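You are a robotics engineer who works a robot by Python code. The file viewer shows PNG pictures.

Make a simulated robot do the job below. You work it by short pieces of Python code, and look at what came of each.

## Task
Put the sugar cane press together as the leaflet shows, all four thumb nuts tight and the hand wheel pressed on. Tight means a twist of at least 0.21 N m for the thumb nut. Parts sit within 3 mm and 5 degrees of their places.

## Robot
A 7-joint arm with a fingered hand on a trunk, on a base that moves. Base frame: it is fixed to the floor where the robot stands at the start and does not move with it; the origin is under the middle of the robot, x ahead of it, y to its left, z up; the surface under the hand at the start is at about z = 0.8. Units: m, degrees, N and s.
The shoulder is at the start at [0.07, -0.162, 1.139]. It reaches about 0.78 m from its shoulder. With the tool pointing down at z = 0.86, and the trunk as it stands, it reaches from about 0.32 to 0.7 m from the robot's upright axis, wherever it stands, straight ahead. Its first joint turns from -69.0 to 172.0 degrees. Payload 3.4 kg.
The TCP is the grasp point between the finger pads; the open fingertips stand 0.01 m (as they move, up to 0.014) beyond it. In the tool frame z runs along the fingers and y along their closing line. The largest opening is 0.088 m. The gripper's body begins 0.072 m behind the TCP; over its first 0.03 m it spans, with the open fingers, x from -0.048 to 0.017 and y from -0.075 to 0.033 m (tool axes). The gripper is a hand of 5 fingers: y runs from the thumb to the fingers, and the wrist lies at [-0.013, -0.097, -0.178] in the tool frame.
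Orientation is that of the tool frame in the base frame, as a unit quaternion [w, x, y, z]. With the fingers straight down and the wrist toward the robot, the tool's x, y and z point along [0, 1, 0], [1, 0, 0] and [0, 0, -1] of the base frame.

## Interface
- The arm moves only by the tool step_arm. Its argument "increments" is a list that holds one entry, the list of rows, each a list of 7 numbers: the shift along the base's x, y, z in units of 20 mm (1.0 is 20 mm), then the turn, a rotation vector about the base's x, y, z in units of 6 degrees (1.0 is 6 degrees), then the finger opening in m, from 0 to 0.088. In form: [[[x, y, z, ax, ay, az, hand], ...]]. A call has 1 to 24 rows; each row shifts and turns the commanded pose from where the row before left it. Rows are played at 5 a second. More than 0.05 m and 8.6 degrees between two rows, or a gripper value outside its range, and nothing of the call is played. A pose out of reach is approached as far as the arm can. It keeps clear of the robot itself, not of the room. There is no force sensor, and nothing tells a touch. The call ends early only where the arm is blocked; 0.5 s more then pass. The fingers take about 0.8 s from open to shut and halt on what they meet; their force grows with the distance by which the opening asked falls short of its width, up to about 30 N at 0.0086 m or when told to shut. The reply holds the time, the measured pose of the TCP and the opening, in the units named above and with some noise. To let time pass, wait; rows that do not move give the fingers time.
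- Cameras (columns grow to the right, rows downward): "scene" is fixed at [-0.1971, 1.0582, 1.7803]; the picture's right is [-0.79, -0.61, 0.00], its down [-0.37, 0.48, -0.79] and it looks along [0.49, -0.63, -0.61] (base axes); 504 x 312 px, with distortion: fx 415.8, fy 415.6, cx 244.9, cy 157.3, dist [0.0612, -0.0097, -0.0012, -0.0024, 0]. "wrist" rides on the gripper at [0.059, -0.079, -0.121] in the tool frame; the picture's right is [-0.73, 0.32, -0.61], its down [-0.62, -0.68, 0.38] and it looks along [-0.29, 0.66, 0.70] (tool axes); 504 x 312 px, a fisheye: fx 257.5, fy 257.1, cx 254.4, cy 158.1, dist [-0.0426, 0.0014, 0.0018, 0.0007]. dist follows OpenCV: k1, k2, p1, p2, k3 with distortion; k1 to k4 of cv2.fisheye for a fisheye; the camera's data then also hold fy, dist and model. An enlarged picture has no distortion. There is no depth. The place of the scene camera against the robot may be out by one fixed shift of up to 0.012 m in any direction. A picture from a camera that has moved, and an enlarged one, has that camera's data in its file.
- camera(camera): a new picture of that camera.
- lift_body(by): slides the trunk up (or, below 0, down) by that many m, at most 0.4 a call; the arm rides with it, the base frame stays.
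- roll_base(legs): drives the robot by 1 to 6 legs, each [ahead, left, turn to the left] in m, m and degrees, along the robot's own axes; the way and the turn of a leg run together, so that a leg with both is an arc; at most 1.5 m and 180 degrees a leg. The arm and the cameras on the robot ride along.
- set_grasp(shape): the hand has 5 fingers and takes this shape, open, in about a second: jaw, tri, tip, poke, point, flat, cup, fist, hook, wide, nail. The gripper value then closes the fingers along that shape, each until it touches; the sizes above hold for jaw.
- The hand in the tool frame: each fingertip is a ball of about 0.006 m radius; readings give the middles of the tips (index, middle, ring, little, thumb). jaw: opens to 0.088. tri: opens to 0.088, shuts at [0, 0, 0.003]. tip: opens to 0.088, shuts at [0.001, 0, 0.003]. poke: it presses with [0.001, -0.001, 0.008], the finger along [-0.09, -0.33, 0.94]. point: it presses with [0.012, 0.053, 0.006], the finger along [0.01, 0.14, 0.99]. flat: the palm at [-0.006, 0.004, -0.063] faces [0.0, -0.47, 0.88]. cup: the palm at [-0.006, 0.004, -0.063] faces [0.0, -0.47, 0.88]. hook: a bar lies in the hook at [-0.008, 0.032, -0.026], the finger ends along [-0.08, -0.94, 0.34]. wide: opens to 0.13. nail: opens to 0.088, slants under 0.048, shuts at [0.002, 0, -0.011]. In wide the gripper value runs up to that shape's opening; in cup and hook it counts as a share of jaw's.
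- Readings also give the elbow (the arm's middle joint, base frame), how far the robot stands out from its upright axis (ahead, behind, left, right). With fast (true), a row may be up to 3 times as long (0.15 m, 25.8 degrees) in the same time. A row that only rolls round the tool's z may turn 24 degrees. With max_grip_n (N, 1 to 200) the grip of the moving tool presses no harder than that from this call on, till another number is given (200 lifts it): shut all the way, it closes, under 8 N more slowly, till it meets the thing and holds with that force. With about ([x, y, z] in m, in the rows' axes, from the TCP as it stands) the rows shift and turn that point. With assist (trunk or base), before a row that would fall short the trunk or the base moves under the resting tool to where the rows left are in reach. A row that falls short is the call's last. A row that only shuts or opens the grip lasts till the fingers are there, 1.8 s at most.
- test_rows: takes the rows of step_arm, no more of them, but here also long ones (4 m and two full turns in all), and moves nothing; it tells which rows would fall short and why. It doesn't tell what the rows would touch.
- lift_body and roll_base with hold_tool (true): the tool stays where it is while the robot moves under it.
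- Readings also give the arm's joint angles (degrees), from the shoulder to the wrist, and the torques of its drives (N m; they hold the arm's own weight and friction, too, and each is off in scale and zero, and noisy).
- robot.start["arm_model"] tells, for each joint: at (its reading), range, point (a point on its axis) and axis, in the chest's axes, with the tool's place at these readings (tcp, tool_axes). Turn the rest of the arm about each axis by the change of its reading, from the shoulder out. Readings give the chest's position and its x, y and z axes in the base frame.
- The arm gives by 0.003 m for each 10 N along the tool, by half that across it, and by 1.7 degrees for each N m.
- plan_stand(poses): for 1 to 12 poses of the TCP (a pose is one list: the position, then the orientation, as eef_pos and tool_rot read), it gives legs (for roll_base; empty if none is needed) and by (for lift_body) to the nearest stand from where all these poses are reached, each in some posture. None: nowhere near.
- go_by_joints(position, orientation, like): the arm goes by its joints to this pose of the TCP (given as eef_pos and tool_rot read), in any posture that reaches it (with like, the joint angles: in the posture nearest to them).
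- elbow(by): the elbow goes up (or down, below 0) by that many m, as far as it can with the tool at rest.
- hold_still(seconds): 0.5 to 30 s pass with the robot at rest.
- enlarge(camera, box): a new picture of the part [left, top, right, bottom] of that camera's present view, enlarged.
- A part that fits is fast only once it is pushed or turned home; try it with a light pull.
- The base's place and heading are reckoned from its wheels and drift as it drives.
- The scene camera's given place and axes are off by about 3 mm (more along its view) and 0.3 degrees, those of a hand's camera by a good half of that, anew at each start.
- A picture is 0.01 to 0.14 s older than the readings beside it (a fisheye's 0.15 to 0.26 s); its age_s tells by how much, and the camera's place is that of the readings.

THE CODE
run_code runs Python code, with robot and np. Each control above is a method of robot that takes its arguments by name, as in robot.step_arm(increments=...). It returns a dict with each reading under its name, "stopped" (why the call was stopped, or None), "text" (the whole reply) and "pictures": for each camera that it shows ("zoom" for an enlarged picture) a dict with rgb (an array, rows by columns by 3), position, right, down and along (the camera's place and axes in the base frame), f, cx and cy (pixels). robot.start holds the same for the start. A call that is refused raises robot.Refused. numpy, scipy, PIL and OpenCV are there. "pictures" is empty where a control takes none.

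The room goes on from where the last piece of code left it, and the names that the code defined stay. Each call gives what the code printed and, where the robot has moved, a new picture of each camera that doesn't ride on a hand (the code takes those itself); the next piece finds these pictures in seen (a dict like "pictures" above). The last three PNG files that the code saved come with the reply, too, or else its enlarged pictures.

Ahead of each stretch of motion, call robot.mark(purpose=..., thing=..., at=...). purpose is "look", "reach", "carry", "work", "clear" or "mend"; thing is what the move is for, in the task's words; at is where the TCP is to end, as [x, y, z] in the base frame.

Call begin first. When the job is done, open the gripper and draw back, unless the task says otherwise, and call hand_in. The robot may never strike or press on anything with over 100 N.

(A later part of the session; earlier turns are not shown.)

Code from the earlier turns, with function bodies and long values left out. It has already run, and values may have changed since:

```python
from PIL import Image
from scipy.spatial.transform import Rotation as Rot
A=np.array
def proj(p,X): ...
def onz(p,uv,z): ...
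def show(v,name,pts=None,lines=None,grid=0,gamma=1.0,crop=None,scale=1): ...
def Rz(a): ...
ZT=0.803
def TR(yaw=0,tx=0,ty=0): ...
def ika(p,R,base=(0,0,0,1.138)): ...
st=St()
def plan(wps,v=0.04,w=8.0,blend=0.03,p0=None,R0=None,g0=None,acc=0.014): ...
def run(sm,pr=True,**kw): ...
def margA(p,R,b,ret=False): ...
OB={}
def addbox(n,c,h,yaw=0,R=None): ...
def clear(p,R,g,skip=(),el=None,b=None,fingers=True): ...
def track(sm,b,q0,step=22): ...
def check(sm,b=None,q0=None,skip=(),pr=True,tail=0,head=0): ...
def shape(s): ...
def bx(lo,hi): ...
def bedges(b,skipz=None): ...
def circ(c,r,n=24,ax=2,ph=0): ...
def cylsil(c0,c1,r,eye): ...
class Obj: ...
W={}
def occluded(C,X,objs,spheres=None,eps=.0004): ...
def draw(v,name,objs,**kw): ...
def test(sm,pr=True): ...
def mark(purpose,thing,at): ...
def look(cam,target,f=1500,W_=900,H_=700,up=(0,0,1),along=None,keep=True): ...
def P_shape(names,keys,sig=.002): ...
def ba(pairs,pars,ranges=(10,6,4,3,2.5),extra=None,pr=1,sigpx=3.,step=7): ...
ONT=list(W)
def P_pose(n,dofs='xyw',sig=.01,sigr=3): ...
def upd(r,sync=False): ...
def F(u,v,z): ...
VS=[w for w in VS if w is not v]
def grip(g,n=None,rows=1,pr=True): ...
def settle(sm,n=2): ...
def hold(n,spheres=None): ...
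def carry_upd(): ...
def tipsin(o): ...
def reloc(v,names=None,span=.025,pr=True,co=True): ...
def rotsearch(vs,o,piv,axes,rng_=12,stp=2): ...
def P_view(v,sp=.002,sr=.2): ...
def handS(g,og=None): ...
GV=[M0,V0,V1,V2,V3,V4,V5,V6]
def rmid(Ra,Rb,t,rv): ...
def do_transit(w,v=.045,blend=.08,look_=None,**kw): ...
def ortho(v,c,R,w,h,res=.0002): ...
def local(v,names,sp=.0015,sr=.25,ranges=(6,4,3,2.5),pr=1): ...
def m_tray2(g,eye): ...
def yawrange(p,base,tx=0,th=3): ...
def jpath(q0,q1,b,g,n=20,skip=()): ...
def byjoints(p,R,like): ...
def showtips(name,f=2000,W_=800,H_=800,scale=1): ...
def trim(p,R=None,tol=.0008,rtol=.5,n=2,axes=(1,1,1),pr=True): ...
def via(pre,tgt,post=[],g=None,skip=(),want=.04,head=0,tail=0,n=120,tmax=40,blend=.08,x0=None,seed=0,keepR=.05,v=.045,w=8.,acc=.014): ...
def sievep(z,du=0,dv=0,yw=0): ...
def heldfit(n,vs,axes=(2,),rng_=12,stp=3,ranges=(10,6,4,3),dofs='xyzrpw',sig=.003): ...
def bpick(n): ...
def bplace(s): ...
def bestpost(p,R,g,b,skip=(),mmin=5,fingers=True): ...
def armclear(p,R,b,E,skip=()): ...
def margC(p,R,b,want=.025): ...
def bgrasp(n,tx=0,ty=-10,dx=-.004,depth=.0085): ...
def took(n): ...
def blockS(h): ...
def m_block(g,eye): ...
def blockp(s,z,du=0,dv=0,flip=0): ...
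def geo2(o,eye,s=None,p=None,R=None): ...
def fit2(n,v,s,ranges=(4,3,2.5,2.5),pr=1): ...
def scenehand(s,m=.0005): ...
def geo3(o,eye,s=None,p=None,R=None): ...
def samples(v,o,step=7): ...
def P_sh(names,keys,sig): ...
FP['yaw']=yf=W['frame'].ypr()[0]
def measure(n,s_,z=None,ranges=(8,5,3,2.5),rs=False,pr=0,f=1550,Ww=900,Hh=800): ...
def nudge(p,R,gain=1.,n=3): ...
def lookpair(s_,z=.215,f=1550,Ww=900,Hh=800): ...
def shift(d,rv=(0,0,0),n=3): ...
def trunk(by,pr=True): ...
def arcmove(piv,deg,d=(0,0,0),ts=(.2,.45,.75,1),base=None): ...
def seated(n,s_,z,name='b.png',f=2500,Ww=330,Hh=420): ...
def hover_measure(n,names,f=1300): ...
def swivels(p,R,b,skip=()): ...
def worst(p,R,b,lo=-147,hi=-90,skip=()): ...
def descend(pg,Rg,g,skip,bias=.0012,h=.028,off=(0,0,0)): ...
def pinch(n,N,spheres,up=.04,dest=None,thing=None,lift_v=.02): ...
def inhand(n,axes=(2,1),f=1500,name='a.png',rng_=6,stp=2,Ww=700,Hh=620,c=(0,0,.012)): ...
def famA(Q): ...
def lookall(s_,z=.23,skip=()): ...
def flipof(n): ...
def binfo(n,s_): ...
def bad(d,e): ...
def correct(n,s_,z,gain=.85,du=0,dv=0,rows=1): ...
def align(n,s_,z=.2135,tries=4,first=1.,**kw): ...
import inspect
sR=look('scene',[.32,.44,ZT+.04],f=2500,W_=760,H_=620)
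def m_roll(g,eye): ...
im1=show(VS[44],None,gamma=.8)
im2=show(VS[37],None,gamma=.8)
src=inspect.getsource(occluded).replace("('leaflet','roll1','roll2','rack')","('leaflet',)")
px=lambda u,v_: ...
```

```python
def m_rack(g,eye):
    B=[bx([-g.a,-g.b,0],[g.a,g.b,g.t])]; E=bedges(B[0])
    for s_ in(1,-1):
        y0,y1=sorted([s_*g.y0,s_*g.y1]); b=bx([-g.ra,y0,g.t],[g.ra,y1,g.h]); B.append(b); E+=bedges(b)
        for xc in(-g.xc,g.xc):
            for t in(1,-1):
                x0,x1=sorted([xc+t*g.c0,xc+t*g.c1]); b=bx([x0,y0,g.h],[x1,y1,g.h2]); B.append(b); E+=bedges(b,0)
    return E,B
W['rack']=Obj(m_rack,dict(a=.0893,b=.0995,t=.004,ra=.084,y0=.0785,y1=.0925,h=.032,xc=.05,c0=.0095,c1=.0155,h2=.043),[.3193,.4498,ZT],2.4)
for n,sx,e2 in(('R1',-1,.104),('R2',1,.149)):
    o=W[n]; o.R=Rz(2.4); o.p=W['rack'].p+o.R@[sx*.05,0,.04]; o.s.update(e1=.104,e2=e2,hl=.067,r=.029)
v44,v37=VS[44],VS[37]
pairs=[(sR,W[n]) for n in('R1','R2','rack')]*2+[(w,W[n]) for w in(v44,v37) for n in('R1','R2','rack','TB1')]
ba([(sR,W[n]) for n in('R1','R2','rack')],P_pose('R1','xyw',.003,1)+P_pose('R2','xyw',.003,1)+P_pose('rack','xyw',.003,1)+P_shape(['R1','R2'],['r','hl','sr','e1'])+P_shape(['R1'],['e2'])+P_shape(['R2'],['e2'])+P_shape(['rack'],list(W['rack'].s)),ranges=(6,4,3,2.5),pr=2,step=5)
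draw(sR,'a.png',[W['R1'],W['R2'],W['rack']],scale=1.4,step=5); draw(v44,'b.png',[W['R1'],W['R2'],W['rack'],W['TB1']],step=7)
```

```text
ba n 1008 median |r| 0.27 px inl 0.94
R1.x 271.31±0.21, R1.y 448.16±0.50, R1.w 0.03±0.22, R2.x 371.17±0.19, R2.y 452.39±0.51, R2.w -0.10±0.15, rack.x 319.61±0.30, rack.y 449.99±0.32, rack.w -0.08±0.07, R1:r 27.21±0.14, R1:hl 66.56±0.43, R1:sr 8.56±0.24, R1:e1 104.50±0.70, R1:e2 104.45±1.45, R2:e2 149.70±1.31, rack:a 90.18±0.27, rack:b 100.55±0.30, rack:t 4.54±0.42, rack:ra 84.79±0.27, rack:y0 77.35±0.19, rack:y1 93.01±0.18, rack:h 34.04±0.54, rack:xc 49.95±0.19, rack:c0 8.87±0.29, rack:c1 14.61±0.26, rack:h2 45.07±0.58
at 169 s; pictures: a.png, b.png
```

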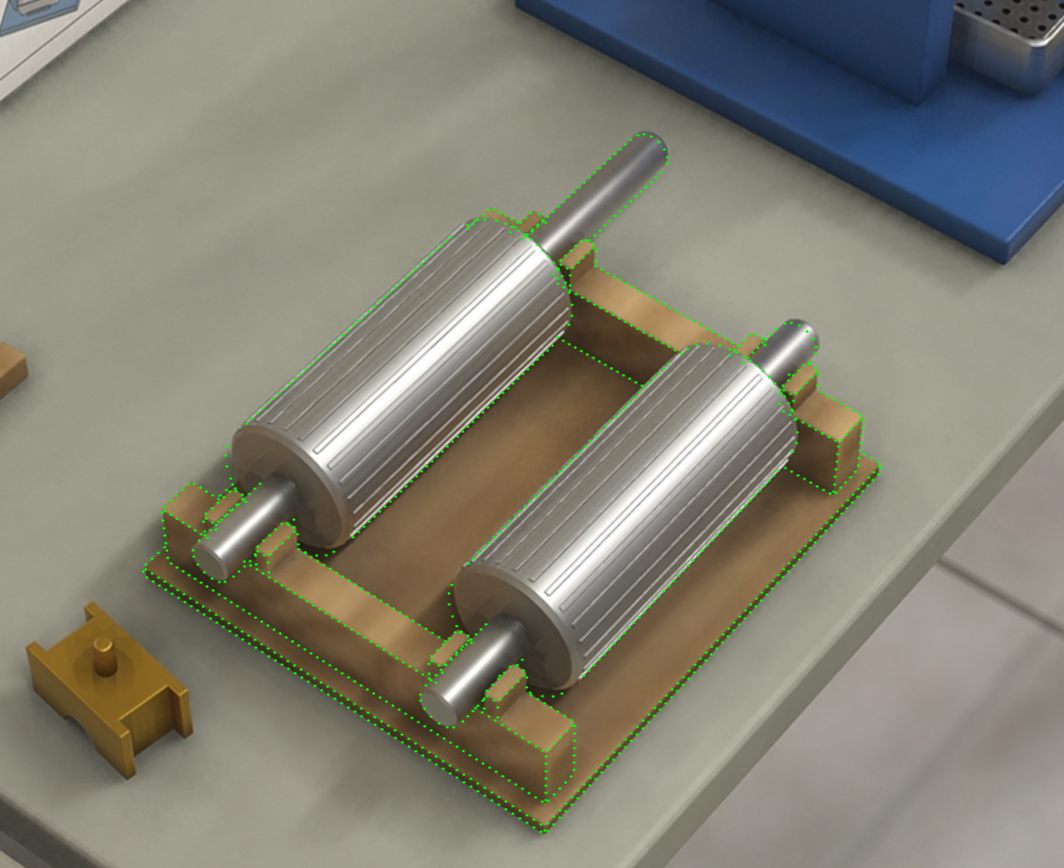

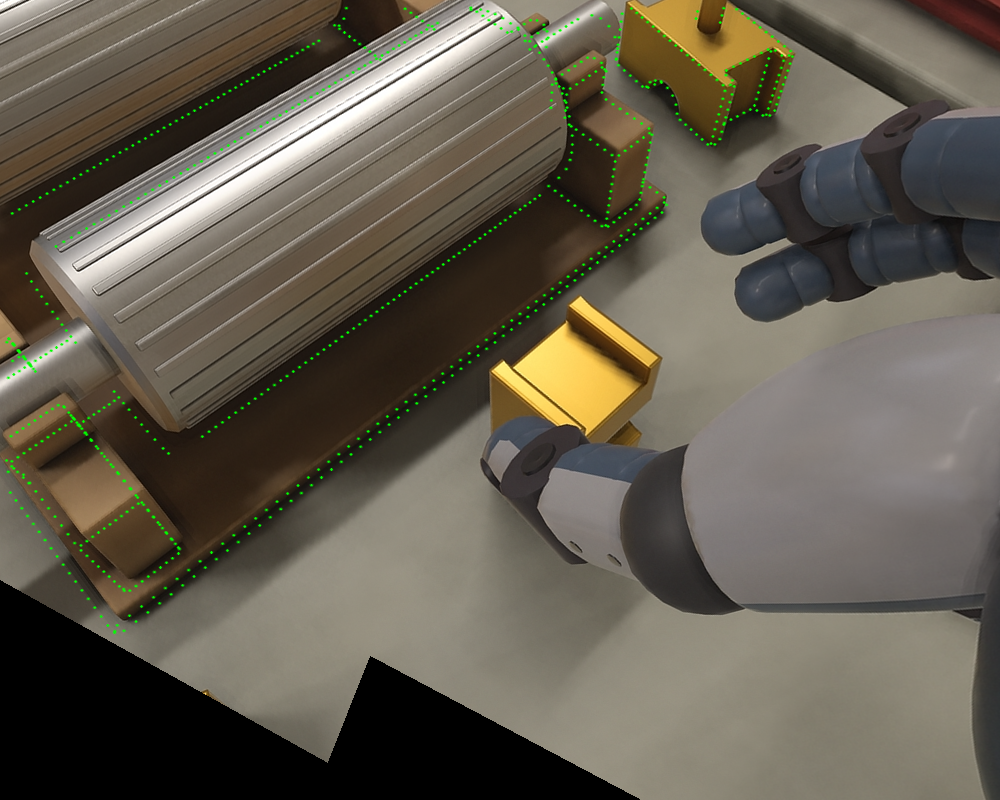

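```python
for n in('R1','R2'): W[n].p[2]=ZT+.0425; W[n].p[:2]+=[-.0018,.002]; W[n].s.update(hl=.065,r=.027,c=.002)
vv=[dict(v44),dict(v37)]
for w in vv: w['nudge']=w.get('nudge',np.zeros(6)).copy()
pairs=[(sR,W[n]) for n in('R1','R2','rack','TB1')]*2+[(w,W[n]) for w in vv for n in('R1','R2','rack','TB1')]
def zt(): return A([(W['R1'].p[2]-W['R2'].p[2])/.0001,(W['R1'].s['e2']-W['R1'].s['e1'])/.0001])
ba(pairs,P_pose('R1','xyzw',.003,1)+P_pose('R2','xyzw',.003,1)+P_pose('rack','xyw',.003,1)+P_shape(['R1','R2'],['r','hl','sr','e1','c'])+P_shape(['R1'],['e2'])+P_shape(['R2'],['e2'])+P_shape(['rack'],list(W['rack'].s))+P_view(vv[0])+P_view(vv[1]),ranges=(10,8,6,4,3,2.5),pr=2,step=6,extra=zt)
draw(sR,'a.png',[W['R1'],W['R2'],W['rack']],scale=1.4,step=5); draw(vv[0],'b.png',[W['R1'],W['R2'],W['rack'],W['TB1']],step=7)
```

```text
ba n 3087 median |r| 0.31 px inl 0.94
R1.x 270.05±0.14, R1.y 448.82±0.28, R1.z 844.63±0.18, R1.w -0.02±0.11, R2.x 369.66±0.11, R2.y 453.11±0.20, R2.z 844.69±0.16, R2.w 0.05±0.06, rack.x 319.23±0.09, rack.y 450.52±0.13, rack.w 0.00±0.04, R1:r 27.39±0.06, R1:hl 63.92±0.41, R1:sr 7.93±0.09, R1:e1 105.86±0.33, R1:c 0.99±0.48, R1:e2 105.86±0.34, R2:e2 150.10±0.75, rack:a 89.99±0.10, rack:b 100.15±0.14, rack:t 5.09±0.20, rack:ra 84.64±0.12, rack:y0 77.33±0.13, rack:y1 92.98±0.12, rack:h 35.00±0.23, rack:xc 49.94±0.12, rack:c0 9.04±0.14, rack:c1 14.37±0.15, rack:h2 46.45±0.21, n0 0.70±0.50, n1 1.34±0.63, n2 1.34±0.33, n3 3.54±1.87, n4 -4.33±1.70, n5 1.74±1.52, n0 0.91±0.47, n1 0.61±0.63, n2 -2.30±0.52, n3 1.34±1.85, n4 -1.69±2.17, n5 -1.30±1.97
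at 169 s; pictures: a.png, b.png
```

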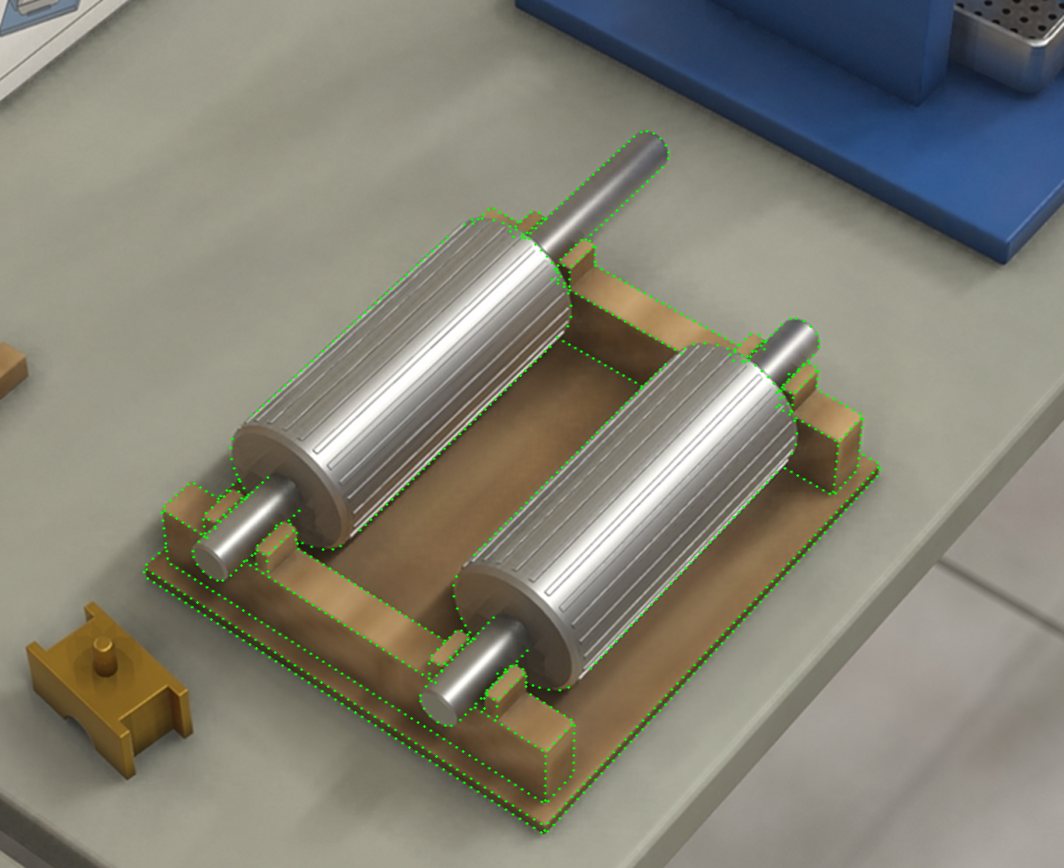

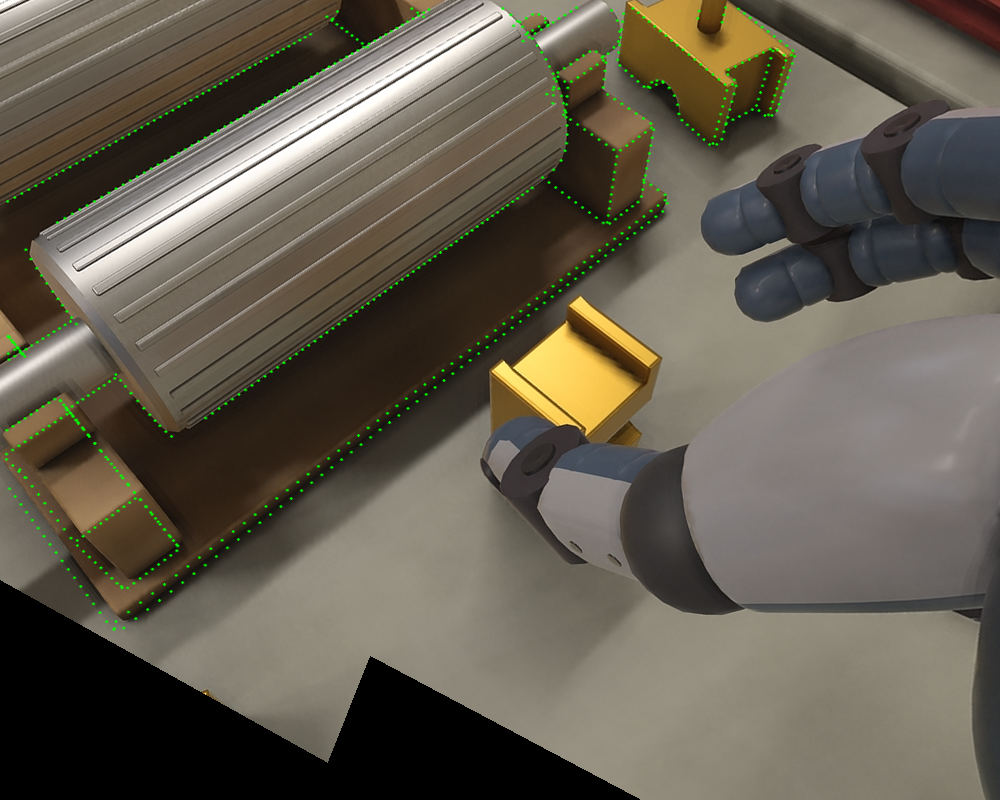

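```python
for n in('R1','R2'): W[n].s.update(hl=.0645,c=.002)
for n,k,k2 in(('R1','roll1','shaft1'),('R2','roll2','shaft2')):
    o=W[n]; addbox(k,o.p,[.026,.065,.026],2.4); addbox(k2,o.p+o.R@[0,(o.s['e1']-o.s['e2'])/2,0],[.008,(o.s['e1']+o.s['e2'])/2,.008],2.4)
    ONT.append(n)
rk=W['rack']; addbox('rack',rk.p+[0,0,.0025],[.09,.1,.0025],2.4)
for s_,k in((1,'railL'),(-1,'railR')): addbox(k,rk.p+rk.R@[0,s_*.085,.023],[.085,.008,.023],2.4)
print(handS(.075).round(3).tolist())
def rgrasp(p,yaw,tx=0,ty=0,cx=-.008,cz=-.005):
    R=TR(yaw,tx,ty); return A(p)-R@[cx,0,cz],R
for tx in(0,-10,-20,10):
  out=[]
  for p,sk in((W['R1'].p,('roll1',)),(F(0,0,.1033),()),(W['R2'].p,('roll2','roll1')),(F(0,0,.161),())):
    pg,Rg=rgrasp(p,2.4,tx); c=clear(pg,Rg,.075,sk)
    out.append(([int(margA(pg,Rg,st.base[:3]+(z,))) for z in(1.1,1.18,1.26,1.34)],round(c[0],3),c[1:]))
  print(tx,out)
```

```text
[[0.01, 0.027, -0.058, 0.01], [0.009, 0.038, -0.043, 0.008], [0.008, 0.048, -0.027, 0.008], [0.008, 0.046, -0.012, 0.007], [0.007, 0.044, 0.003, 0.006], [-0.006, 0.027, -0.058, 0.01], [-0.007, 0.038, -0.043, 0.008], [-0.007, 0.048, -0.027, 0.008], [-0.008, 0.046, -0.012, 0.007], [-0.008, 0.044, 0.003, 0.006], [-0.022, 0.027, -0.058, 0.01], [-0.022, 0.022, -0.043, 0.008], [-0.022, 0.016, -0.028, 0.008], [-0.022, 0.005, -0.036, 0.007], [-0.023, -0.006, -0.044, 0.006], [-0.038, 0.027, -0.058, 0.01], [-0.038, 0.022, -0.043, 0.008], [-0.038, 0.016, -0.028, 0.008], [-0.037, 0.005, -0.036, 0.007], [-0.036, -0.006, -0.044, 0.006], [0.0, -0.044, 0.002, 0.006], [0.0, -0.048, -0.012, 0.008], [0.0, -0.047, -0.03, 0.009], [0.0, -0.035, -0.05, 0.014], [0.0, -0.022, -0.068, 0.014], [0.006, 0.012, -0.073, 0.014], [0.006, -0.008, -0.084, 0.014], [0.006, -0.028, -0.096, 0.014], [-0.014, 0.012, -0.073, 0.014],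 [-0.014, -0.008, -0.084, 0.014], [-0.014, -0.028, -0.096, 0.014], [-0.034, 0.012, -0.073, 0.014], [-0.034, -0.008, -0.084, 0.014], [-0.034, -0.028, -0.096, 0.014], [-0.013, -0.055, -0.122, 0.036], [-0.013, -0.075, -0.15, 0.04], [-0.013, -0.097, -0.178, 0.047], [0.064, -0.091, -0.134, 0.023], [0.04, -0.1, -0.17, 0.02]]
0 [([15, 15, 14, 16], 0.009, ('shaft1', 17)), ([20, 27, 34, 41], 0.024, ('postLF', 37)), ([21, 21, 22, -1], 0.009, ('shaft2', 12)), ([17, 23, 28, 35], 0.035, ('postRB', 15))]
-10 [([11, 8, 8, 12], 0.01, ('shaft1', 12)), ([22, 27, 32, 38], 0.035, ('postRB', 15)), ([16, 17, 20, 4], 0.01, ('shaft2', 12)), ([20, 22, 28, 33], 0.036, ('postRB', 15))]
-20 [([5, 2, 0, 6], 0.01, ('rack', 20)), ([20, 25, 29, -1], 0.033, ('tray', 20)), ([11, 11, 14, 1], 0.01, ('rack', 20)), ([18, 21, 26, -1], 0.038, ('postRB', 15))]
10 [([19, 19, 19, 17], 0.009, ('shaft1', 12)), ([20, 24, 33, 41], 0.007, ('studLF', 37)), ([22, 23, 15, -1], 0.009, ('shaft2', 12)), ([17, 21, 28, 34], 0.034, ('postRB', 15))]
at 169 s; pictures: none, as the robot has not moved
```

```python
pg,Rg=rgrasp(W['R1'].p,2.4,-2)
ph=pg+[0,0,.075]
sm=via([(st.p+[0,0,.06],None,.05)],(ph,Rg),post=[(pg,Rg,.076)],g=.076,skip=(),want=.04,head=3,tail=0)
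```

```text
via [0.363 0.189 1.126] [ 0.2  3.4 -0.1 -0.7]
rows 23 margin -2.5 end q None clear [(0.038, 'roll1', 20, 17), (0.038, 'studLF', 20, 8), (0.041, 'studRF', 20, 3)]
test(23 rows): would fall short: row 9, 10, 11, 12, 13, 14, 15, 16, 17, 18 (row 9: joint 6, 7 at its end (1 is at the shoulder); short by 0.011 m and 2.0 degrees; another posture of the arm reaches the last pose; with assist the robot
at 169 s; pictures: scene
```

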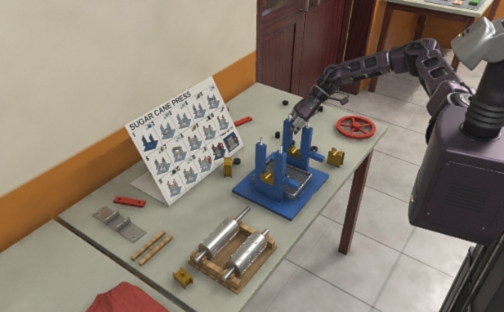

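```python
def fams(p,R,b=None,top=1):
    Q,m,E=ika(p,R,b or st.base); out=[]
    if not len(m): print('  none'); return
    key=(Q[:,2]<0)*4+(Q[:,5]>0)*2+(Q[:,4]>0)*1
    for k in np.unique(key):
        i=np.where(key==k)[0]; j=i[m[i].argmax()]; print('  ',round(m[j]),Q[j].round().astype(int),E[j].round(2),'q3 range',Q[i,2].min().round(),Q[i,2].max().round())
print(st.base,st.q)
for nm,p in(('hoverR1',W['R1'].p+[0,0,.075]),('R1',W['R1'].p),('over',F(0,0,.29)),('in',F(0,0,.1033)),('R2',W['R2'].p)):
    print(nm); fams(*rgrasp(p,2.4,-2))
```

```text
(np.float64(-0.1875337210994092), np.float64(0.26419232627958555), np.float64(15.320366575999827), np.float64(1.2691)) [ 104.2   75.7 -128.9   83.   -38.3   41.5   72. ]
hoverR1
   13 [  92   -3 -132   93   50  -68  130] [0.21 0.25 1.26] q3 range -144.0 -118.0
   13 [  92   -3 -132   93 -130   68  -50] [0.21 0.25 1.26] q3 range -144.0 -118.0
R1
   14 [  80   -5 -133   81   42  -65  130] [0.2  0.25 1.2 ] q3 range -147.0 -99.0
   14 [  80   -5 -133   81 -138   65  -50] [0.2  0.25 1.2 ] q3 range -147.0 -99.0
over
   9 [ 126  -13  138  114  -59  -41 -105] [0.16 0.25 1.43] q3 range 123.0 146.0
   23 [-42 124  23 114  59 -43  82] [ 0.12 -0.07  1.39] q3 range 3.0 50.0
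   23 [ -42  124   23  114 -121   43  -98] [ 0.12 -0.07  1.39] q3 range 3.0 50.0
   9 [126 -13 138 114 121  41  75] [0.16 0.25 1.43] q3 range 123.0 146.0
   20 [ 110   70 -116  114   57  -61   68] [ 0.12 -0.11  1.3 ] q3 range -141.0 -1.0
   20 [ 110   70 -116  114 -123   61 -112] [ 0.12 -0.11  1.3 ] q3 range -141.0 -1.0
in
   9 [  91  -14  134  100  -29  -50 -113] [0.2  0.26 1.26] q3 range 32.0 144.0
   6 [ 12  23   3 100  15 -75  13] [0.04 0.03 1.  ] q3 range 3.0 28.0
   9 [ 91 -14 134 100 151  50  67] [0.2  0.26 1.26] q3 range 118.0 144.0
   35 [  73   62 -107  100   28  -46   86] [ 0.14 -0.08  1.21] q3 range -146.0 -1.0
   13 [  54   63  -82  100 -151   51 -106] [ 0.12 -0.09  1.18] q3 range -146.0 -1.0
R2
   8 [ 44  -3 -56  55  -2 -67  67] [0.13 0.23 1.06] q3 range -56.0 -40.0
   21 [  70   -1 -116   55   41  -56  101] [0.19 0.24 1.15] q3 range -142.0 -62.0
   21 [  70   -1 -116   55 -139   56  -79] [0.19 0.24 1.15] q3 range -142.0 -83.0
at 169 s; pictures: none, as the robot has not moved
```

```python
p1=st.p+[0,0,.085]; sm0=plan([(p1,None,.05)]); m,qs,es=track(sm0,st.base,st.q); print(m,qs[-1].round())
Q,m,E=ika(p1,st.R,st.base); i=np.abs(Q-st.q).sum(1).argmin(); q1=Q[i]; print(q1.round())
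for h in(.075,.11):
  Q,m,E=ika(pg+[0,0,h],Rg,st.base); k=famA(Q); q2=Q[k][m[k].argmax()]; print(h,q2.round(),m[k].max())
  for p,c in jpath(q1,q2,st.base,.05,n=11): print(p.round(3),round(c[0],3),c[1:])
```

```text
25.7815790956034 [ 113.   80. -121.   85.  -50.   54.   86.]
[ 113.   80. -121.   85.  -50.   54.   86.]
0.075 [  92.   -3. -132.   93.   50.  -68.  130.] 12.957333697334633
[0.386 0.018 1.084] 0.05 ('studRF', 4)
[0.417 0.096 1.098] 0.063 ('studRB', 20)
[0.436 0.172 1.106] 0.067 ('studLB', 20)
[0.447 0.242 1.107] 0.056 ('studLB', 20)
[0.45  0.304 1.097] 0.088 ('studLB', 21)
[0.444 0.358 1.078] 0.11 ('studLB', 34)
[0.429 0.402 1.049] 0.11 ('studLF', 44)
[0.403 0.435 1.014] 0.126 ('roll2', 20)
[0.367 0.455 0.977] 0.092 ('roll2', 20)
[0.322 0.462 0.942] 0.06 ('roll1', 20)
[0.27  0.457 0.915] 0.035 ('roll1', 20)
0.11 [  99.   -3. -132.   97.   55.  -67.  131.] 14.030966833900578
[0.386 0.018 1.084] 0.05 ('studRF', 4)
[0.416 0.1   1.104] 0.069 ('studRB', 20)
[0.434 0.179 1.118] 0.072 ('studLB', 20)
[0.443 0.251 1.125] 0.074 ('studLB', 20)
[0.444 0.315 1.121] 0.11 ('studLB', 21)
[0.437 0.37  1.106] 0.134 ('studLF', 44)
[0.421 0.414 1.081] 0.137 ('studLF', 44)
[0.395 0.446 1.048] 0.156 ('studLF', 44)
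[0.361 0.464 1.012] 0.128 ('roll2', 20)
[0.318 0.467 0.977] 0.095 ('roll1', 20)
[0.27  0.457 0.95 ] 0.07 ('roll1', 20)
at 169 s; pictures: none, as the robot has not moved
```

```python
run(plan([(p1,None,.05)]),pr=False)
mark('reach','short roller',pg)
Q,m,E=ika(pg+[0,0,.09],Rg,st.base); k=famA(Q); q2=Q[k][m[k].argmax()]
byjoints(pg+[0,0,.09],Rg,q2); shape('jaw')
v=look('wrist',W['R1'].p+[.02,0,0],f=700,W_=1000,H_=800); reloc(v,['R1','R2','rack','TB1','frame'],span=.012)
draw(v,'a.png',[W['R1'],W['R2'],W['rack'],W['TB1']],step=7,gamma=.85)
```

```text
t 174.0 p [0.2703 0.4554 0.9306] dp [ 0.4 -1.5  1. ] dr [-0.   0.1  0.1] w 0.0496 q [  95   -1 -128   96   52  -71  128] el [0.2  0.23 1.27] base [-0.188  0.267 15.32   1.256] 
jaw 0.0819 [[0.0047, 0.0464, 0.0029], [-0.0086, 0.0492, 0.0033], [-0.0231, 0.0426, 0.0017], [-0.0364, 0.0398, -0.0132], [-0.0001, -0.0494, 0.0008]]
ba n 882 median |r| 0.43 px inl 0.81
reloc shift mm [-0.4 -0.8  0. ] deg -0.1
at 175 s; pictures: scene, a.png
```

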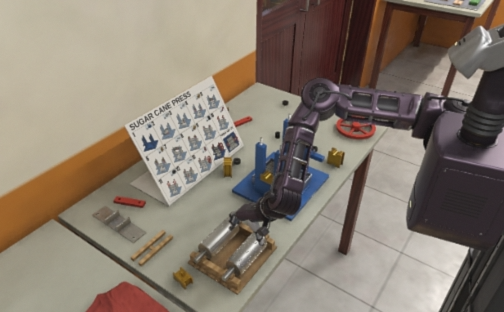

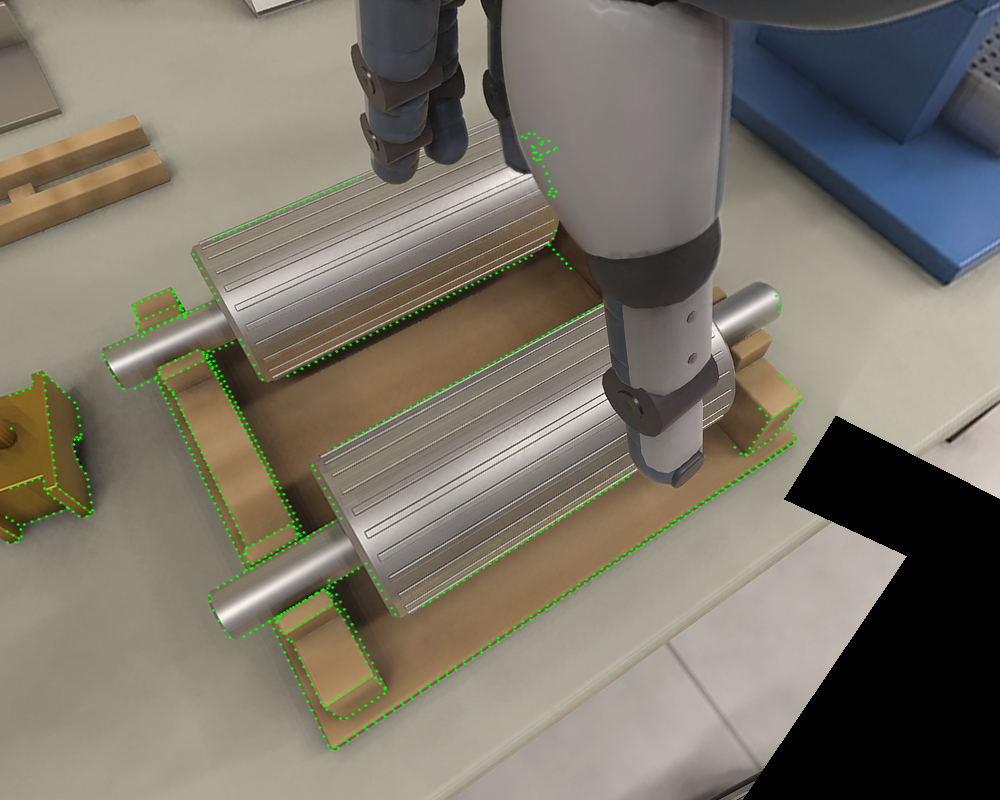

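```python
pg,Rg=rgrasp(W['R1'].p,2.4,-2,cx=-.005,cz=-.005); st.tq0=None
descend(pg,Rg,.074,('roll1','shaft1'),h=.03)
r0=robot.start; print([k for k in st.r if k not in('text','pictures')]); tq_a=A(st.r['joint_torques']) if 'joint_torques' in st.r else None
grip(0.,200)
print(tipsin(W['R1']))
s=look('scene',W['R1'].p,f=2500,W_=420,H_=360); draw(s,'b.png',[W['R1']],scale=2,step=6)
v=look('wrist',W['R1'].p,f=600,W_=1000,H_=800); draw(v,'a.png',[W['R1'],W['rack']],step=7,gamma=.85)
```

```text
rows 7 margin 12.5 end q [  80   -2 -130   85   41  -68  128] clear [(0.019, 'roll2', 2, 6), (0.019, 'roll2', 2, 5), (0.022, 'roll2', 8, 4)]
test(7 rows): every row is in reach
at grasp: err mm [-0.1 -2.5  0.5] q [  77.   -1. -127.   83.   38.  -70.  125.] el [0.2  0.23 1.17]
['stopped', 'time_s', 'eef_pos', 'tool_rot', 'gripper_width', 'shape', 'fingertips', 'joint angles', 'joint torques', 'elbow', "joints allow a turn about the tool's z of", 'trunk travel left (down, up)', 'robot x, y, heading', 'stands out', 'chest position', 'chest axes']
t 178.7 p [0.2672 0.4517 0.8395] dp [-2.8 -2.1 -1.3] dr [-0.1  0.2  0.1] w 0.0528 q [  77   -1 -127   83   38  -70  125] el [0.19 0.23 1.17] base [-0.189  0.267 15.32   1.263] 
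tips [[0.0044, 0.0339, 0.0062], [-0.0088, 0.0317, 0.0027], [-0.0229, 0.0336, 0.0003], [-0.0359, 0.0337, -0.0102], [-0.0004, -0.0263, 0.0012]]
[[ 31.4   7.4 -10.3]
 [ 29.1  -5.8  -6.8]
 [ 30.9 -19.9  -4.3]
 [ 30.7 -32.9   6.2]
 [-29.    2.6  -7.2]]
at 179 s; pictures: scene, b.png, a.png
```

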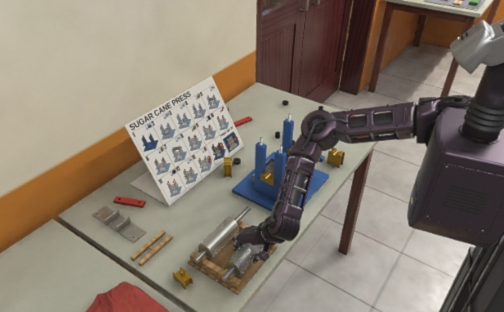

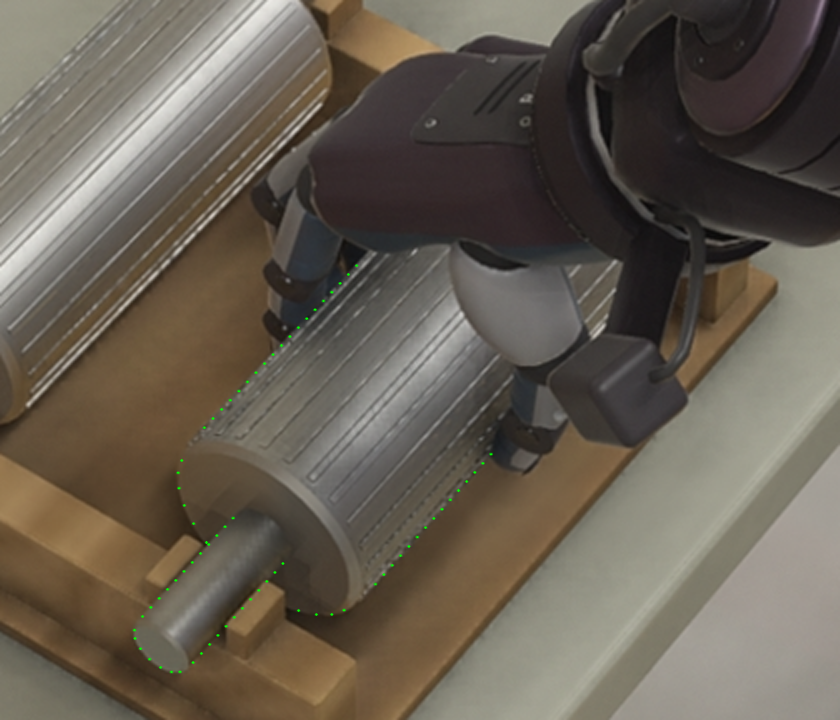

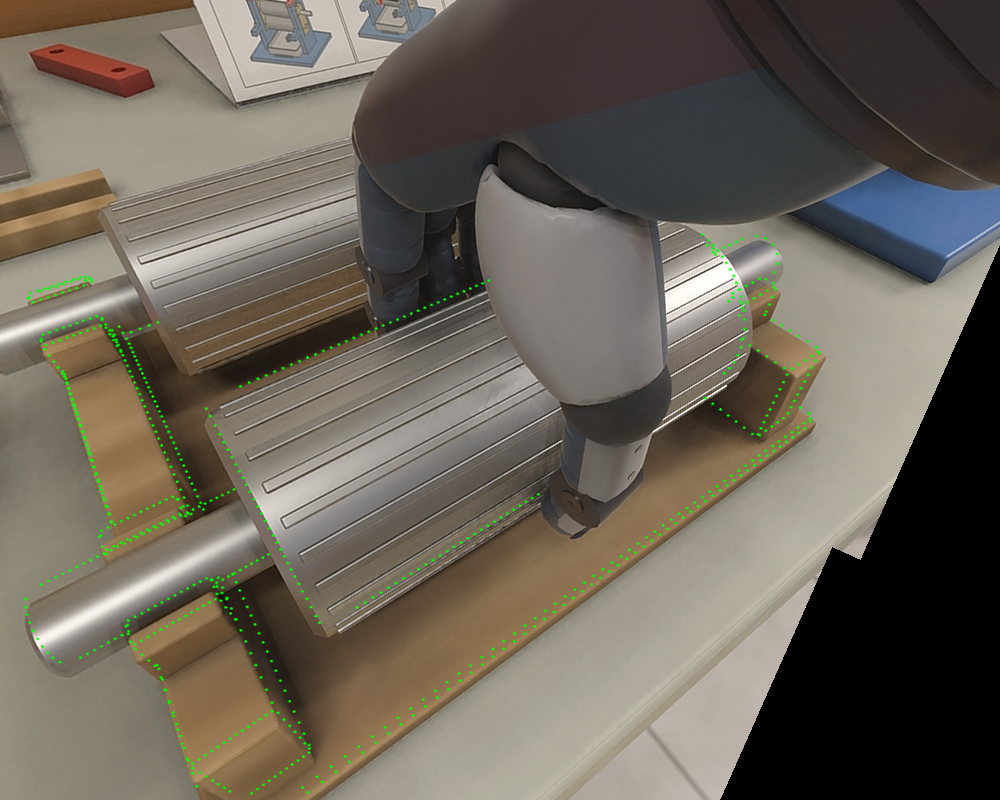

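```python
def rollS(o): 
    return [[0,y,0,.0275] for y in np.linspace(-.04,.04,5)]+[[.02*np.cos(a),y,.02*np.sin(a),.0075] for y in(-.058,.058) for a in np.arange(8)*np.pi/4]+[[0,y,0,.008] for y in list(np.arange(.07,o.s['e1']-.006,.012))+[o.s['e1']-.006]+list(-np.arange(.07,o.s['e2']-.006,.012))+[-o.s['e2']+.006]]
tqa=A(st.r['joint torques']); took('R1'); hold('R1',rollS(W['R1'])); OB.pop('roll1'); OB.pop('shaft1')
mark('carry','short roller',rgrasp(F(0,0,.1033),yf,-2,cx=-.005)[0])
run(settle(plan([(st.p+[-.002,0,.006],None,0.,.008),(st.p+[-.002,0,.04],None,0.,.02)],blend=.004),3))
carry_upd(); print(A(st.r['joint torques'])-tqa)
v=look('wrist',W['R1'].p,f=600,W_=1000,H_=800); s=look('scene',W['R1'].p,f=2500,W_=460,H_=400); scenehand(s)
ba([(v,W['R1']),(s,W['R1']),(s,W['R1'])],P_pose('R1','xyzrw',.003,3),ranges=(12,8,5,3,2.5),step=5); hold('R1'); print(W['R1'],tipsin(W['R1']))
draw(s,'b.png',[W['R1'],W['rack']],scale=2,step=6); draw(v,'a.png',[W['R1'],W['rack']],step=7,gamma=.85)
```

```text
in hand [-3.0007  2.8658 -5.0412] [-179.9   -1.8   90. ]
t 180.4 p [0.2686 0.4534 0.8815] dp [ 0.6 -0.4  0.6] dr [-0.   0.1 -0.1] w 0.0444 q [  82    1 -123   90   41  -74  124] el [0.2  0.22 1.2 ] base [-0.186  0.267 15.22   1.265] 
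[ 3.9  -0.93  2.93  0.46 -0.61 -0.46 -0.04]
ba n 316 median |r| 0.98 px inl 0.70
in hand [-2.6995  4.0158 -3.5841] [179.8  -1.8  90.8]
p=[0.2726 0.4509 0.8852] ypr=[ 1.5  -0.07 -0.21] [[ 27.9   6.7  -7.7]
 [ 27.7  -5.6  -6.7]
 [ 28.4 -20.   -3.7]
 [ 26.7 -33.3   7.7]
 [-29.8   5.1  -7.1]]
at 180 s; pictures: scene, b.png, a.png
```

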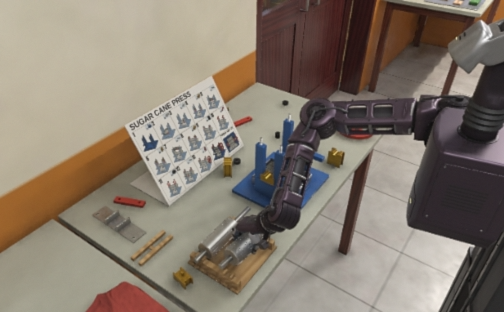

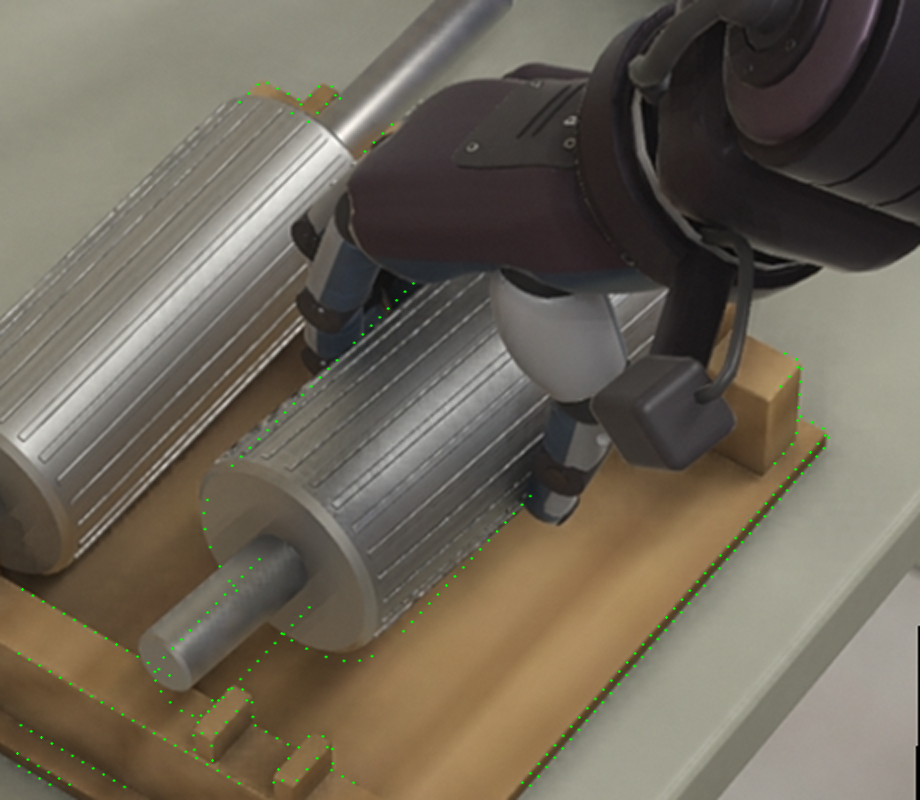

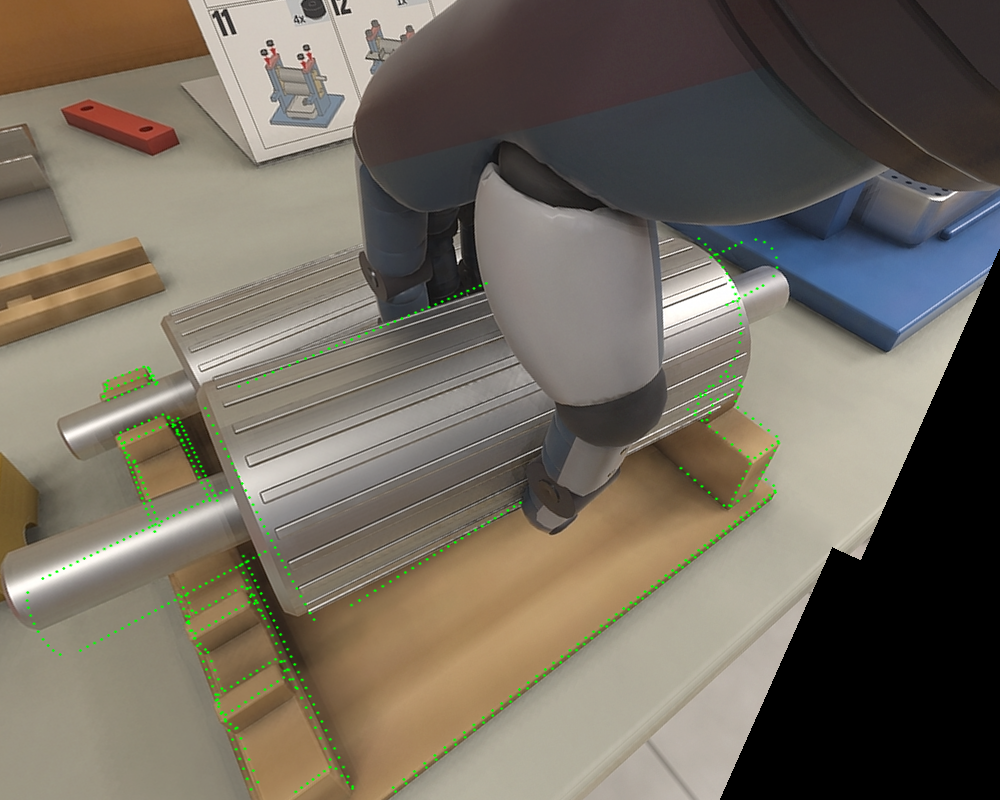

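```python
o=W['R1']; 
def rollfit(n,vs,rng_=9,stp=1.5,pr=1):
    o=W[n]; rotsearch(vs,o,o.p.copy(),[o.R[:,0],o.R[:,2]],rng_,stp)
    ba([(w,o) for w in vs],P_pose(n,'xyzrw',.003,3),ranges=(12,8,5,3,2.5),step=5,pr=pr); hold(n); print(o,'w',st.r['gripper_width'],tipsin(o).tolist())
rollfit('R1',[v,s,s])
draw(s,'b.png',[W['R1']],scale=2,step=6); draw(v,'a.png',[W['R1']],step=7,gamma=.85); print(st.r['fingertips'])
```

```text
turned (np.float64(4.5), np.float64(-1.5))
ba n 449 median |r| 0.50 px inl 0.95
in hand [-2.2338  2.3012 -3.6584] [-177.5   -1.9   94.5]
p=[0.2709 0.4513 0.8852] ypr=[-2.21 -0.05  2.59] w 0.0444 [[29.1, 7.8, -8.1], [29.7, -4.4, -6.5], [31.4, -18.6, -2.8], [30.6, -31.4, 9.3], [-28.3, 2.5, -7.3]]
[[0.0036, 0.0317, 0.005], [-0.0087, 0.0314, 0.004], [-0.0231, 0.032, 0.0009], [-0.0363, 0.0305, -0.0106], [0.0028, -0.0259, 0.0026]]
at 180 s; pictures: b.png, a.png
```

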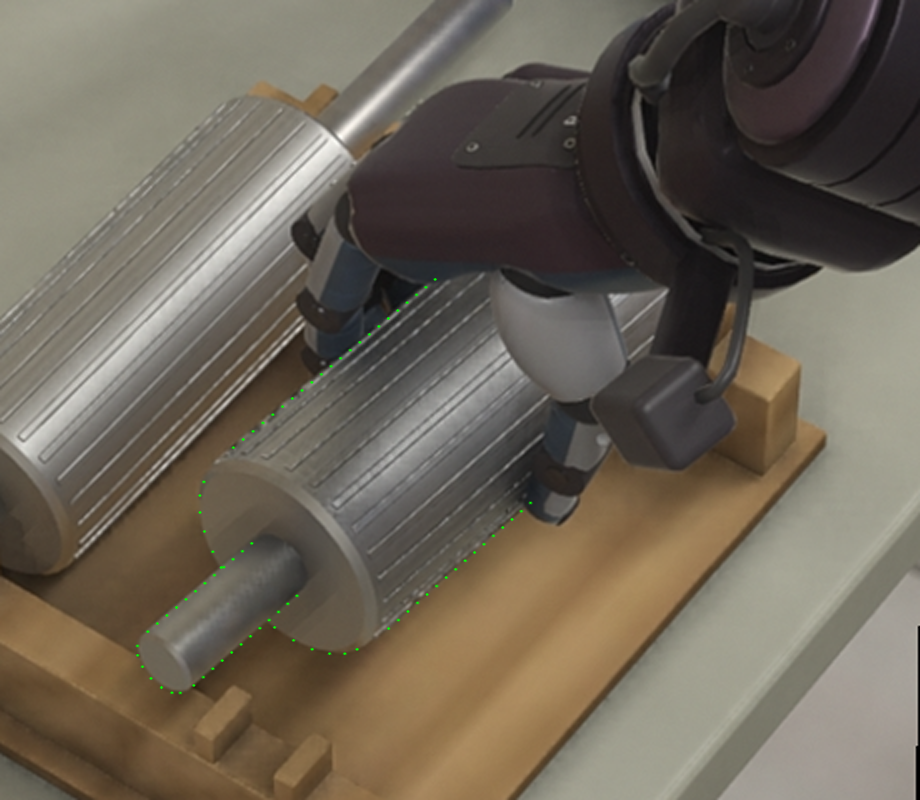

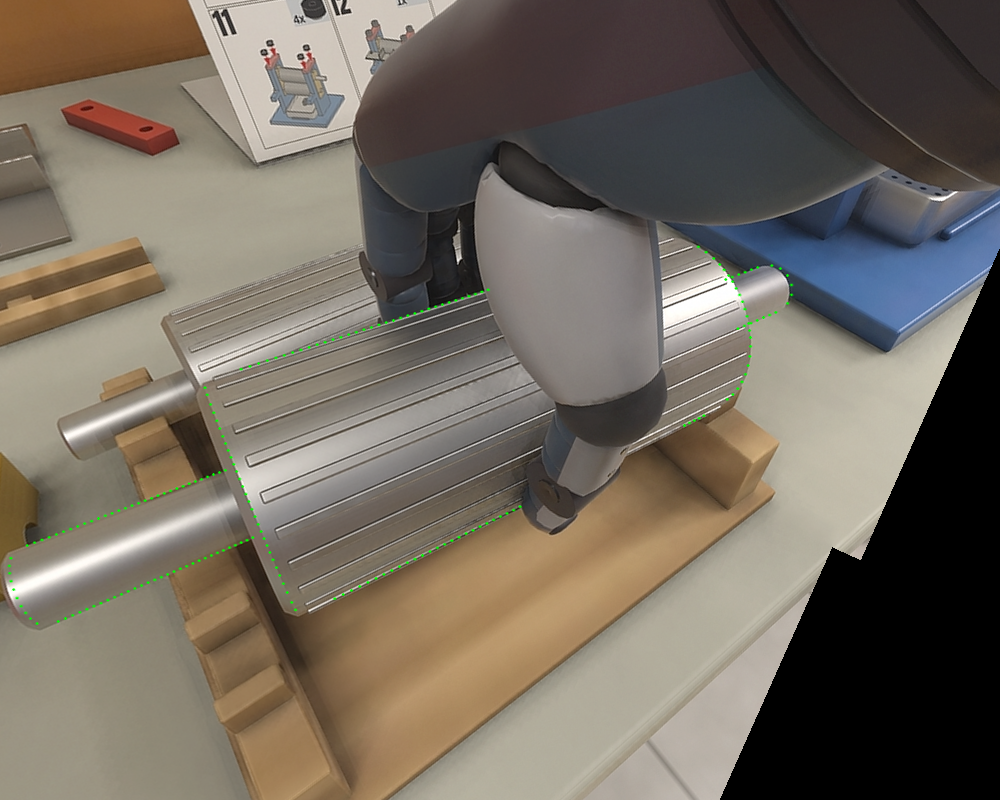

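```python
upd(robot.hold_still(seconds=1.)); carry_upd()
v=look('wrist',W['R1'].p,f=600,W_=1000,H_=800); s=look('scene',W['R1'].p,f=2500,W_=460,H_=400); scenehand(s)
rollfit('R1',[v,s,s],3,1.5); print(st.r['fingertips'])
draw(v,'a.png',[W['R1']],step=7,gamma=.85,scale=.7)
```

```text
turned (np.float64(-1.5), np.float64(3.0))
ba n 444 median |r| 0.49 px inl 0.91
in hand [-1.9637  2.0033 -4.2441] [-179.1   -1.8   92.2]
p=[0.2704 0.4516 0.8855] ypr=[ 0.14 -0.13  0.96] w 0.0444 [[29.7, 6.6, -8.4], [29.9, -5.7, -7.2], [32.4, -20.4, -2.8], [31.9, -32.4, 7.3], [-27.4, 0.2, -8.8]]
[[0.0036, 0.0317, 0.005], [-0.0087, 0.0314, 0.004], [-0.0235, 0.0335, -0.0001], [-0.0357, 0.0328, -0.0101], [-0.0006, -0.0256, 0.0037]]
at 181 s; pictures: scene, a.png
```

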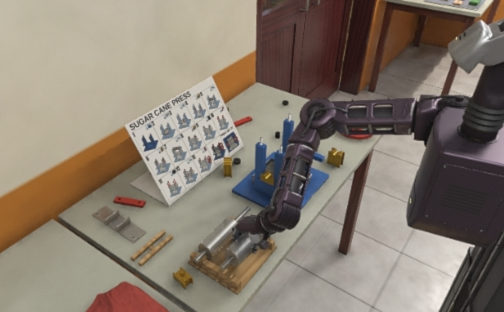

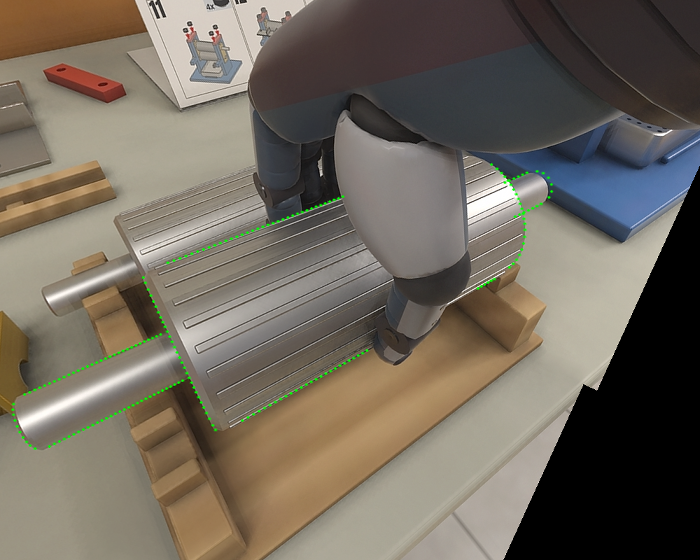

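```python
def rollp(z,dv=0,du=0):
    "tool pose for the held roller's centre at F(du,dv,z), axis along v; the spin about its axis keeps the tool's lean"
    a=st.hR[:,1]; R=TR(yf,-2); b=R@a; t=W['frame'].R[:,1]*np.sign(b@W['frame'].R[:,1]); ax=np.cross(b,t)
    R=Rot.from_rotvec(ax).as_matrix()@R; return F(du,dv,z)-R@st.hp,R
pt,Rt=rollp(.268); pe,Re=rollp(.1033)
sm=via([(st.p+[0,0,.02],None,0.)],(pt,Rt),post=[(pe,Re,0.)],want=.028,head=2,tail=0,v=.04,acc=.01)
print(A([p for p,_,_ in sm]).round(3)[::2])
```

```text
via [0.36  0.218 1.141] [ 0.  -4.1  0.1  1.4]
rows 24 margin 12.2 end q [  73   64 -108  101   29  -45   82] clear [(0.02, 'studLF', 67, 7), (0.025, 'studLF', 57, 15), (0.026, 'studLF', 57, 14)]
test(24 rows): every row is in reach
[[0.268 0.454 0.889]
 [0.276 0.432 0.923]
 [0.296 0.383 0.973]
 [0.315 0.332 1.025]
 [0.335 0.281 1.078]
 [0.354 0.228 1.118]
 [0.369 0.17  1.108]
 [0.378 0.122 1.077]
 [0.381 0.104 1.065]]
at 181 s; pictures: scene
```

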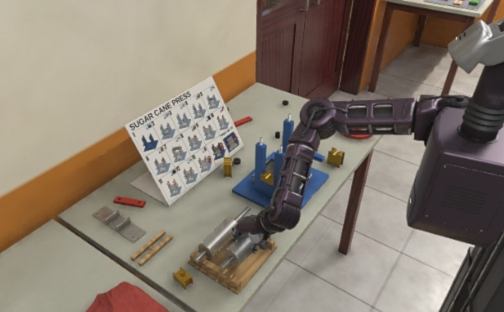

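```python
pt,Rt=rollp(.272)
sm=plan([(st.p+[0,0,.04],None,0.),([.315,.37,1.10],rmid(st.R,Rt,.5,[0,0,0]),0.),([.375,.15,1.11],Rt,0.),(pt,Rt,0.)],v=.04,blend=.08,acc=.009)
m,c=check(sm,head=2)
if test(sm) and c>.028:
    run(settle(sm,3)); carry_upd()
    def rmeasure(n,z=None,rng_=4.5):
        o=W[n]; carry_upd(); c=(o.p+F(0,0,.13))/2
        v=look('wrist',c,f=480,W_=1100,H_=900); s=look('scene',c,f=2500,W_=520,H_=560); scenehand(s)
        local(v,['frame'],pr=0,ranges=(12,8,6,4,3)); ba([(s,W['frame'])],P_view(s,.0005,.03),ranges=(3,2.5),pr=0); print('view nudge',(v['nudge']*1000).round(1))
        rotsearch([v,s],o,o.p.copy(),[o.R[:,0],o.R[:,2]],rng_,1.5)
        ba([(v,o),(s,o),(s,o)],P_pose(n,'xyzrw',.003,3),ranges=(12,8,5,3,2.5),step=5); hold(n); st.v,st.s=v,s
        d=(o.p-F(0,0,0))@W['frame'].R*1000; a=o.R[:,1]@W['frame'].R; print('u,v,z',d.round(2),'ends u',(d[0]+a[0]*A([85,-85])).round(1),'ends z',(d[2]+a[2]*A([85,-85])).round(1),'w',st.r['gripper_width']); return d,a
    rmeasure('R1'); draw(st.v,'a.png',[W['R1'],W['frame']],step=7,gamma=.85); draw(st.s,'b.png',[W['R1'],W['frame']],scale=1.6,step=7)
```

```text
rows 18 margin 13.4 end q [ 107   72 -115  114   55  -59   65] clear [(0.029, 'studLF', 57, 16), (0.029, 'studRF', 49, 17), (0.032, 'studLF', 57, 15)]
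test(18 rows): every row is in reach
t 186.7 p [0.3799 0.1045 1.0688] dp [-1.4  0.  -0.2] dr [ 0.2  0.3 -0.3] w 0.0447 q [ 114   69 -124  114   56  -57   68] el [ 0.12 -0.11  1.31] base [-0.186  0.264 15.22   1.265] 
view nudge [ 1.4 -0.2  3.2  1.5  1.1 -3. ]
turned (np.float64(1.5), np.float64(0.0))
ba n 408 median |r| 0.35 px inl 0.96
in hand [-3.1374  4.2252 -3.2411] [-178.4   -1.8   91.8]
u,v,z [  0.9   -1.05 270.87] ends u [0.7 1.1] ends z [272.2 269.5] w 0.0447
at 187 s; pictures: scene, a.png, b.png
```

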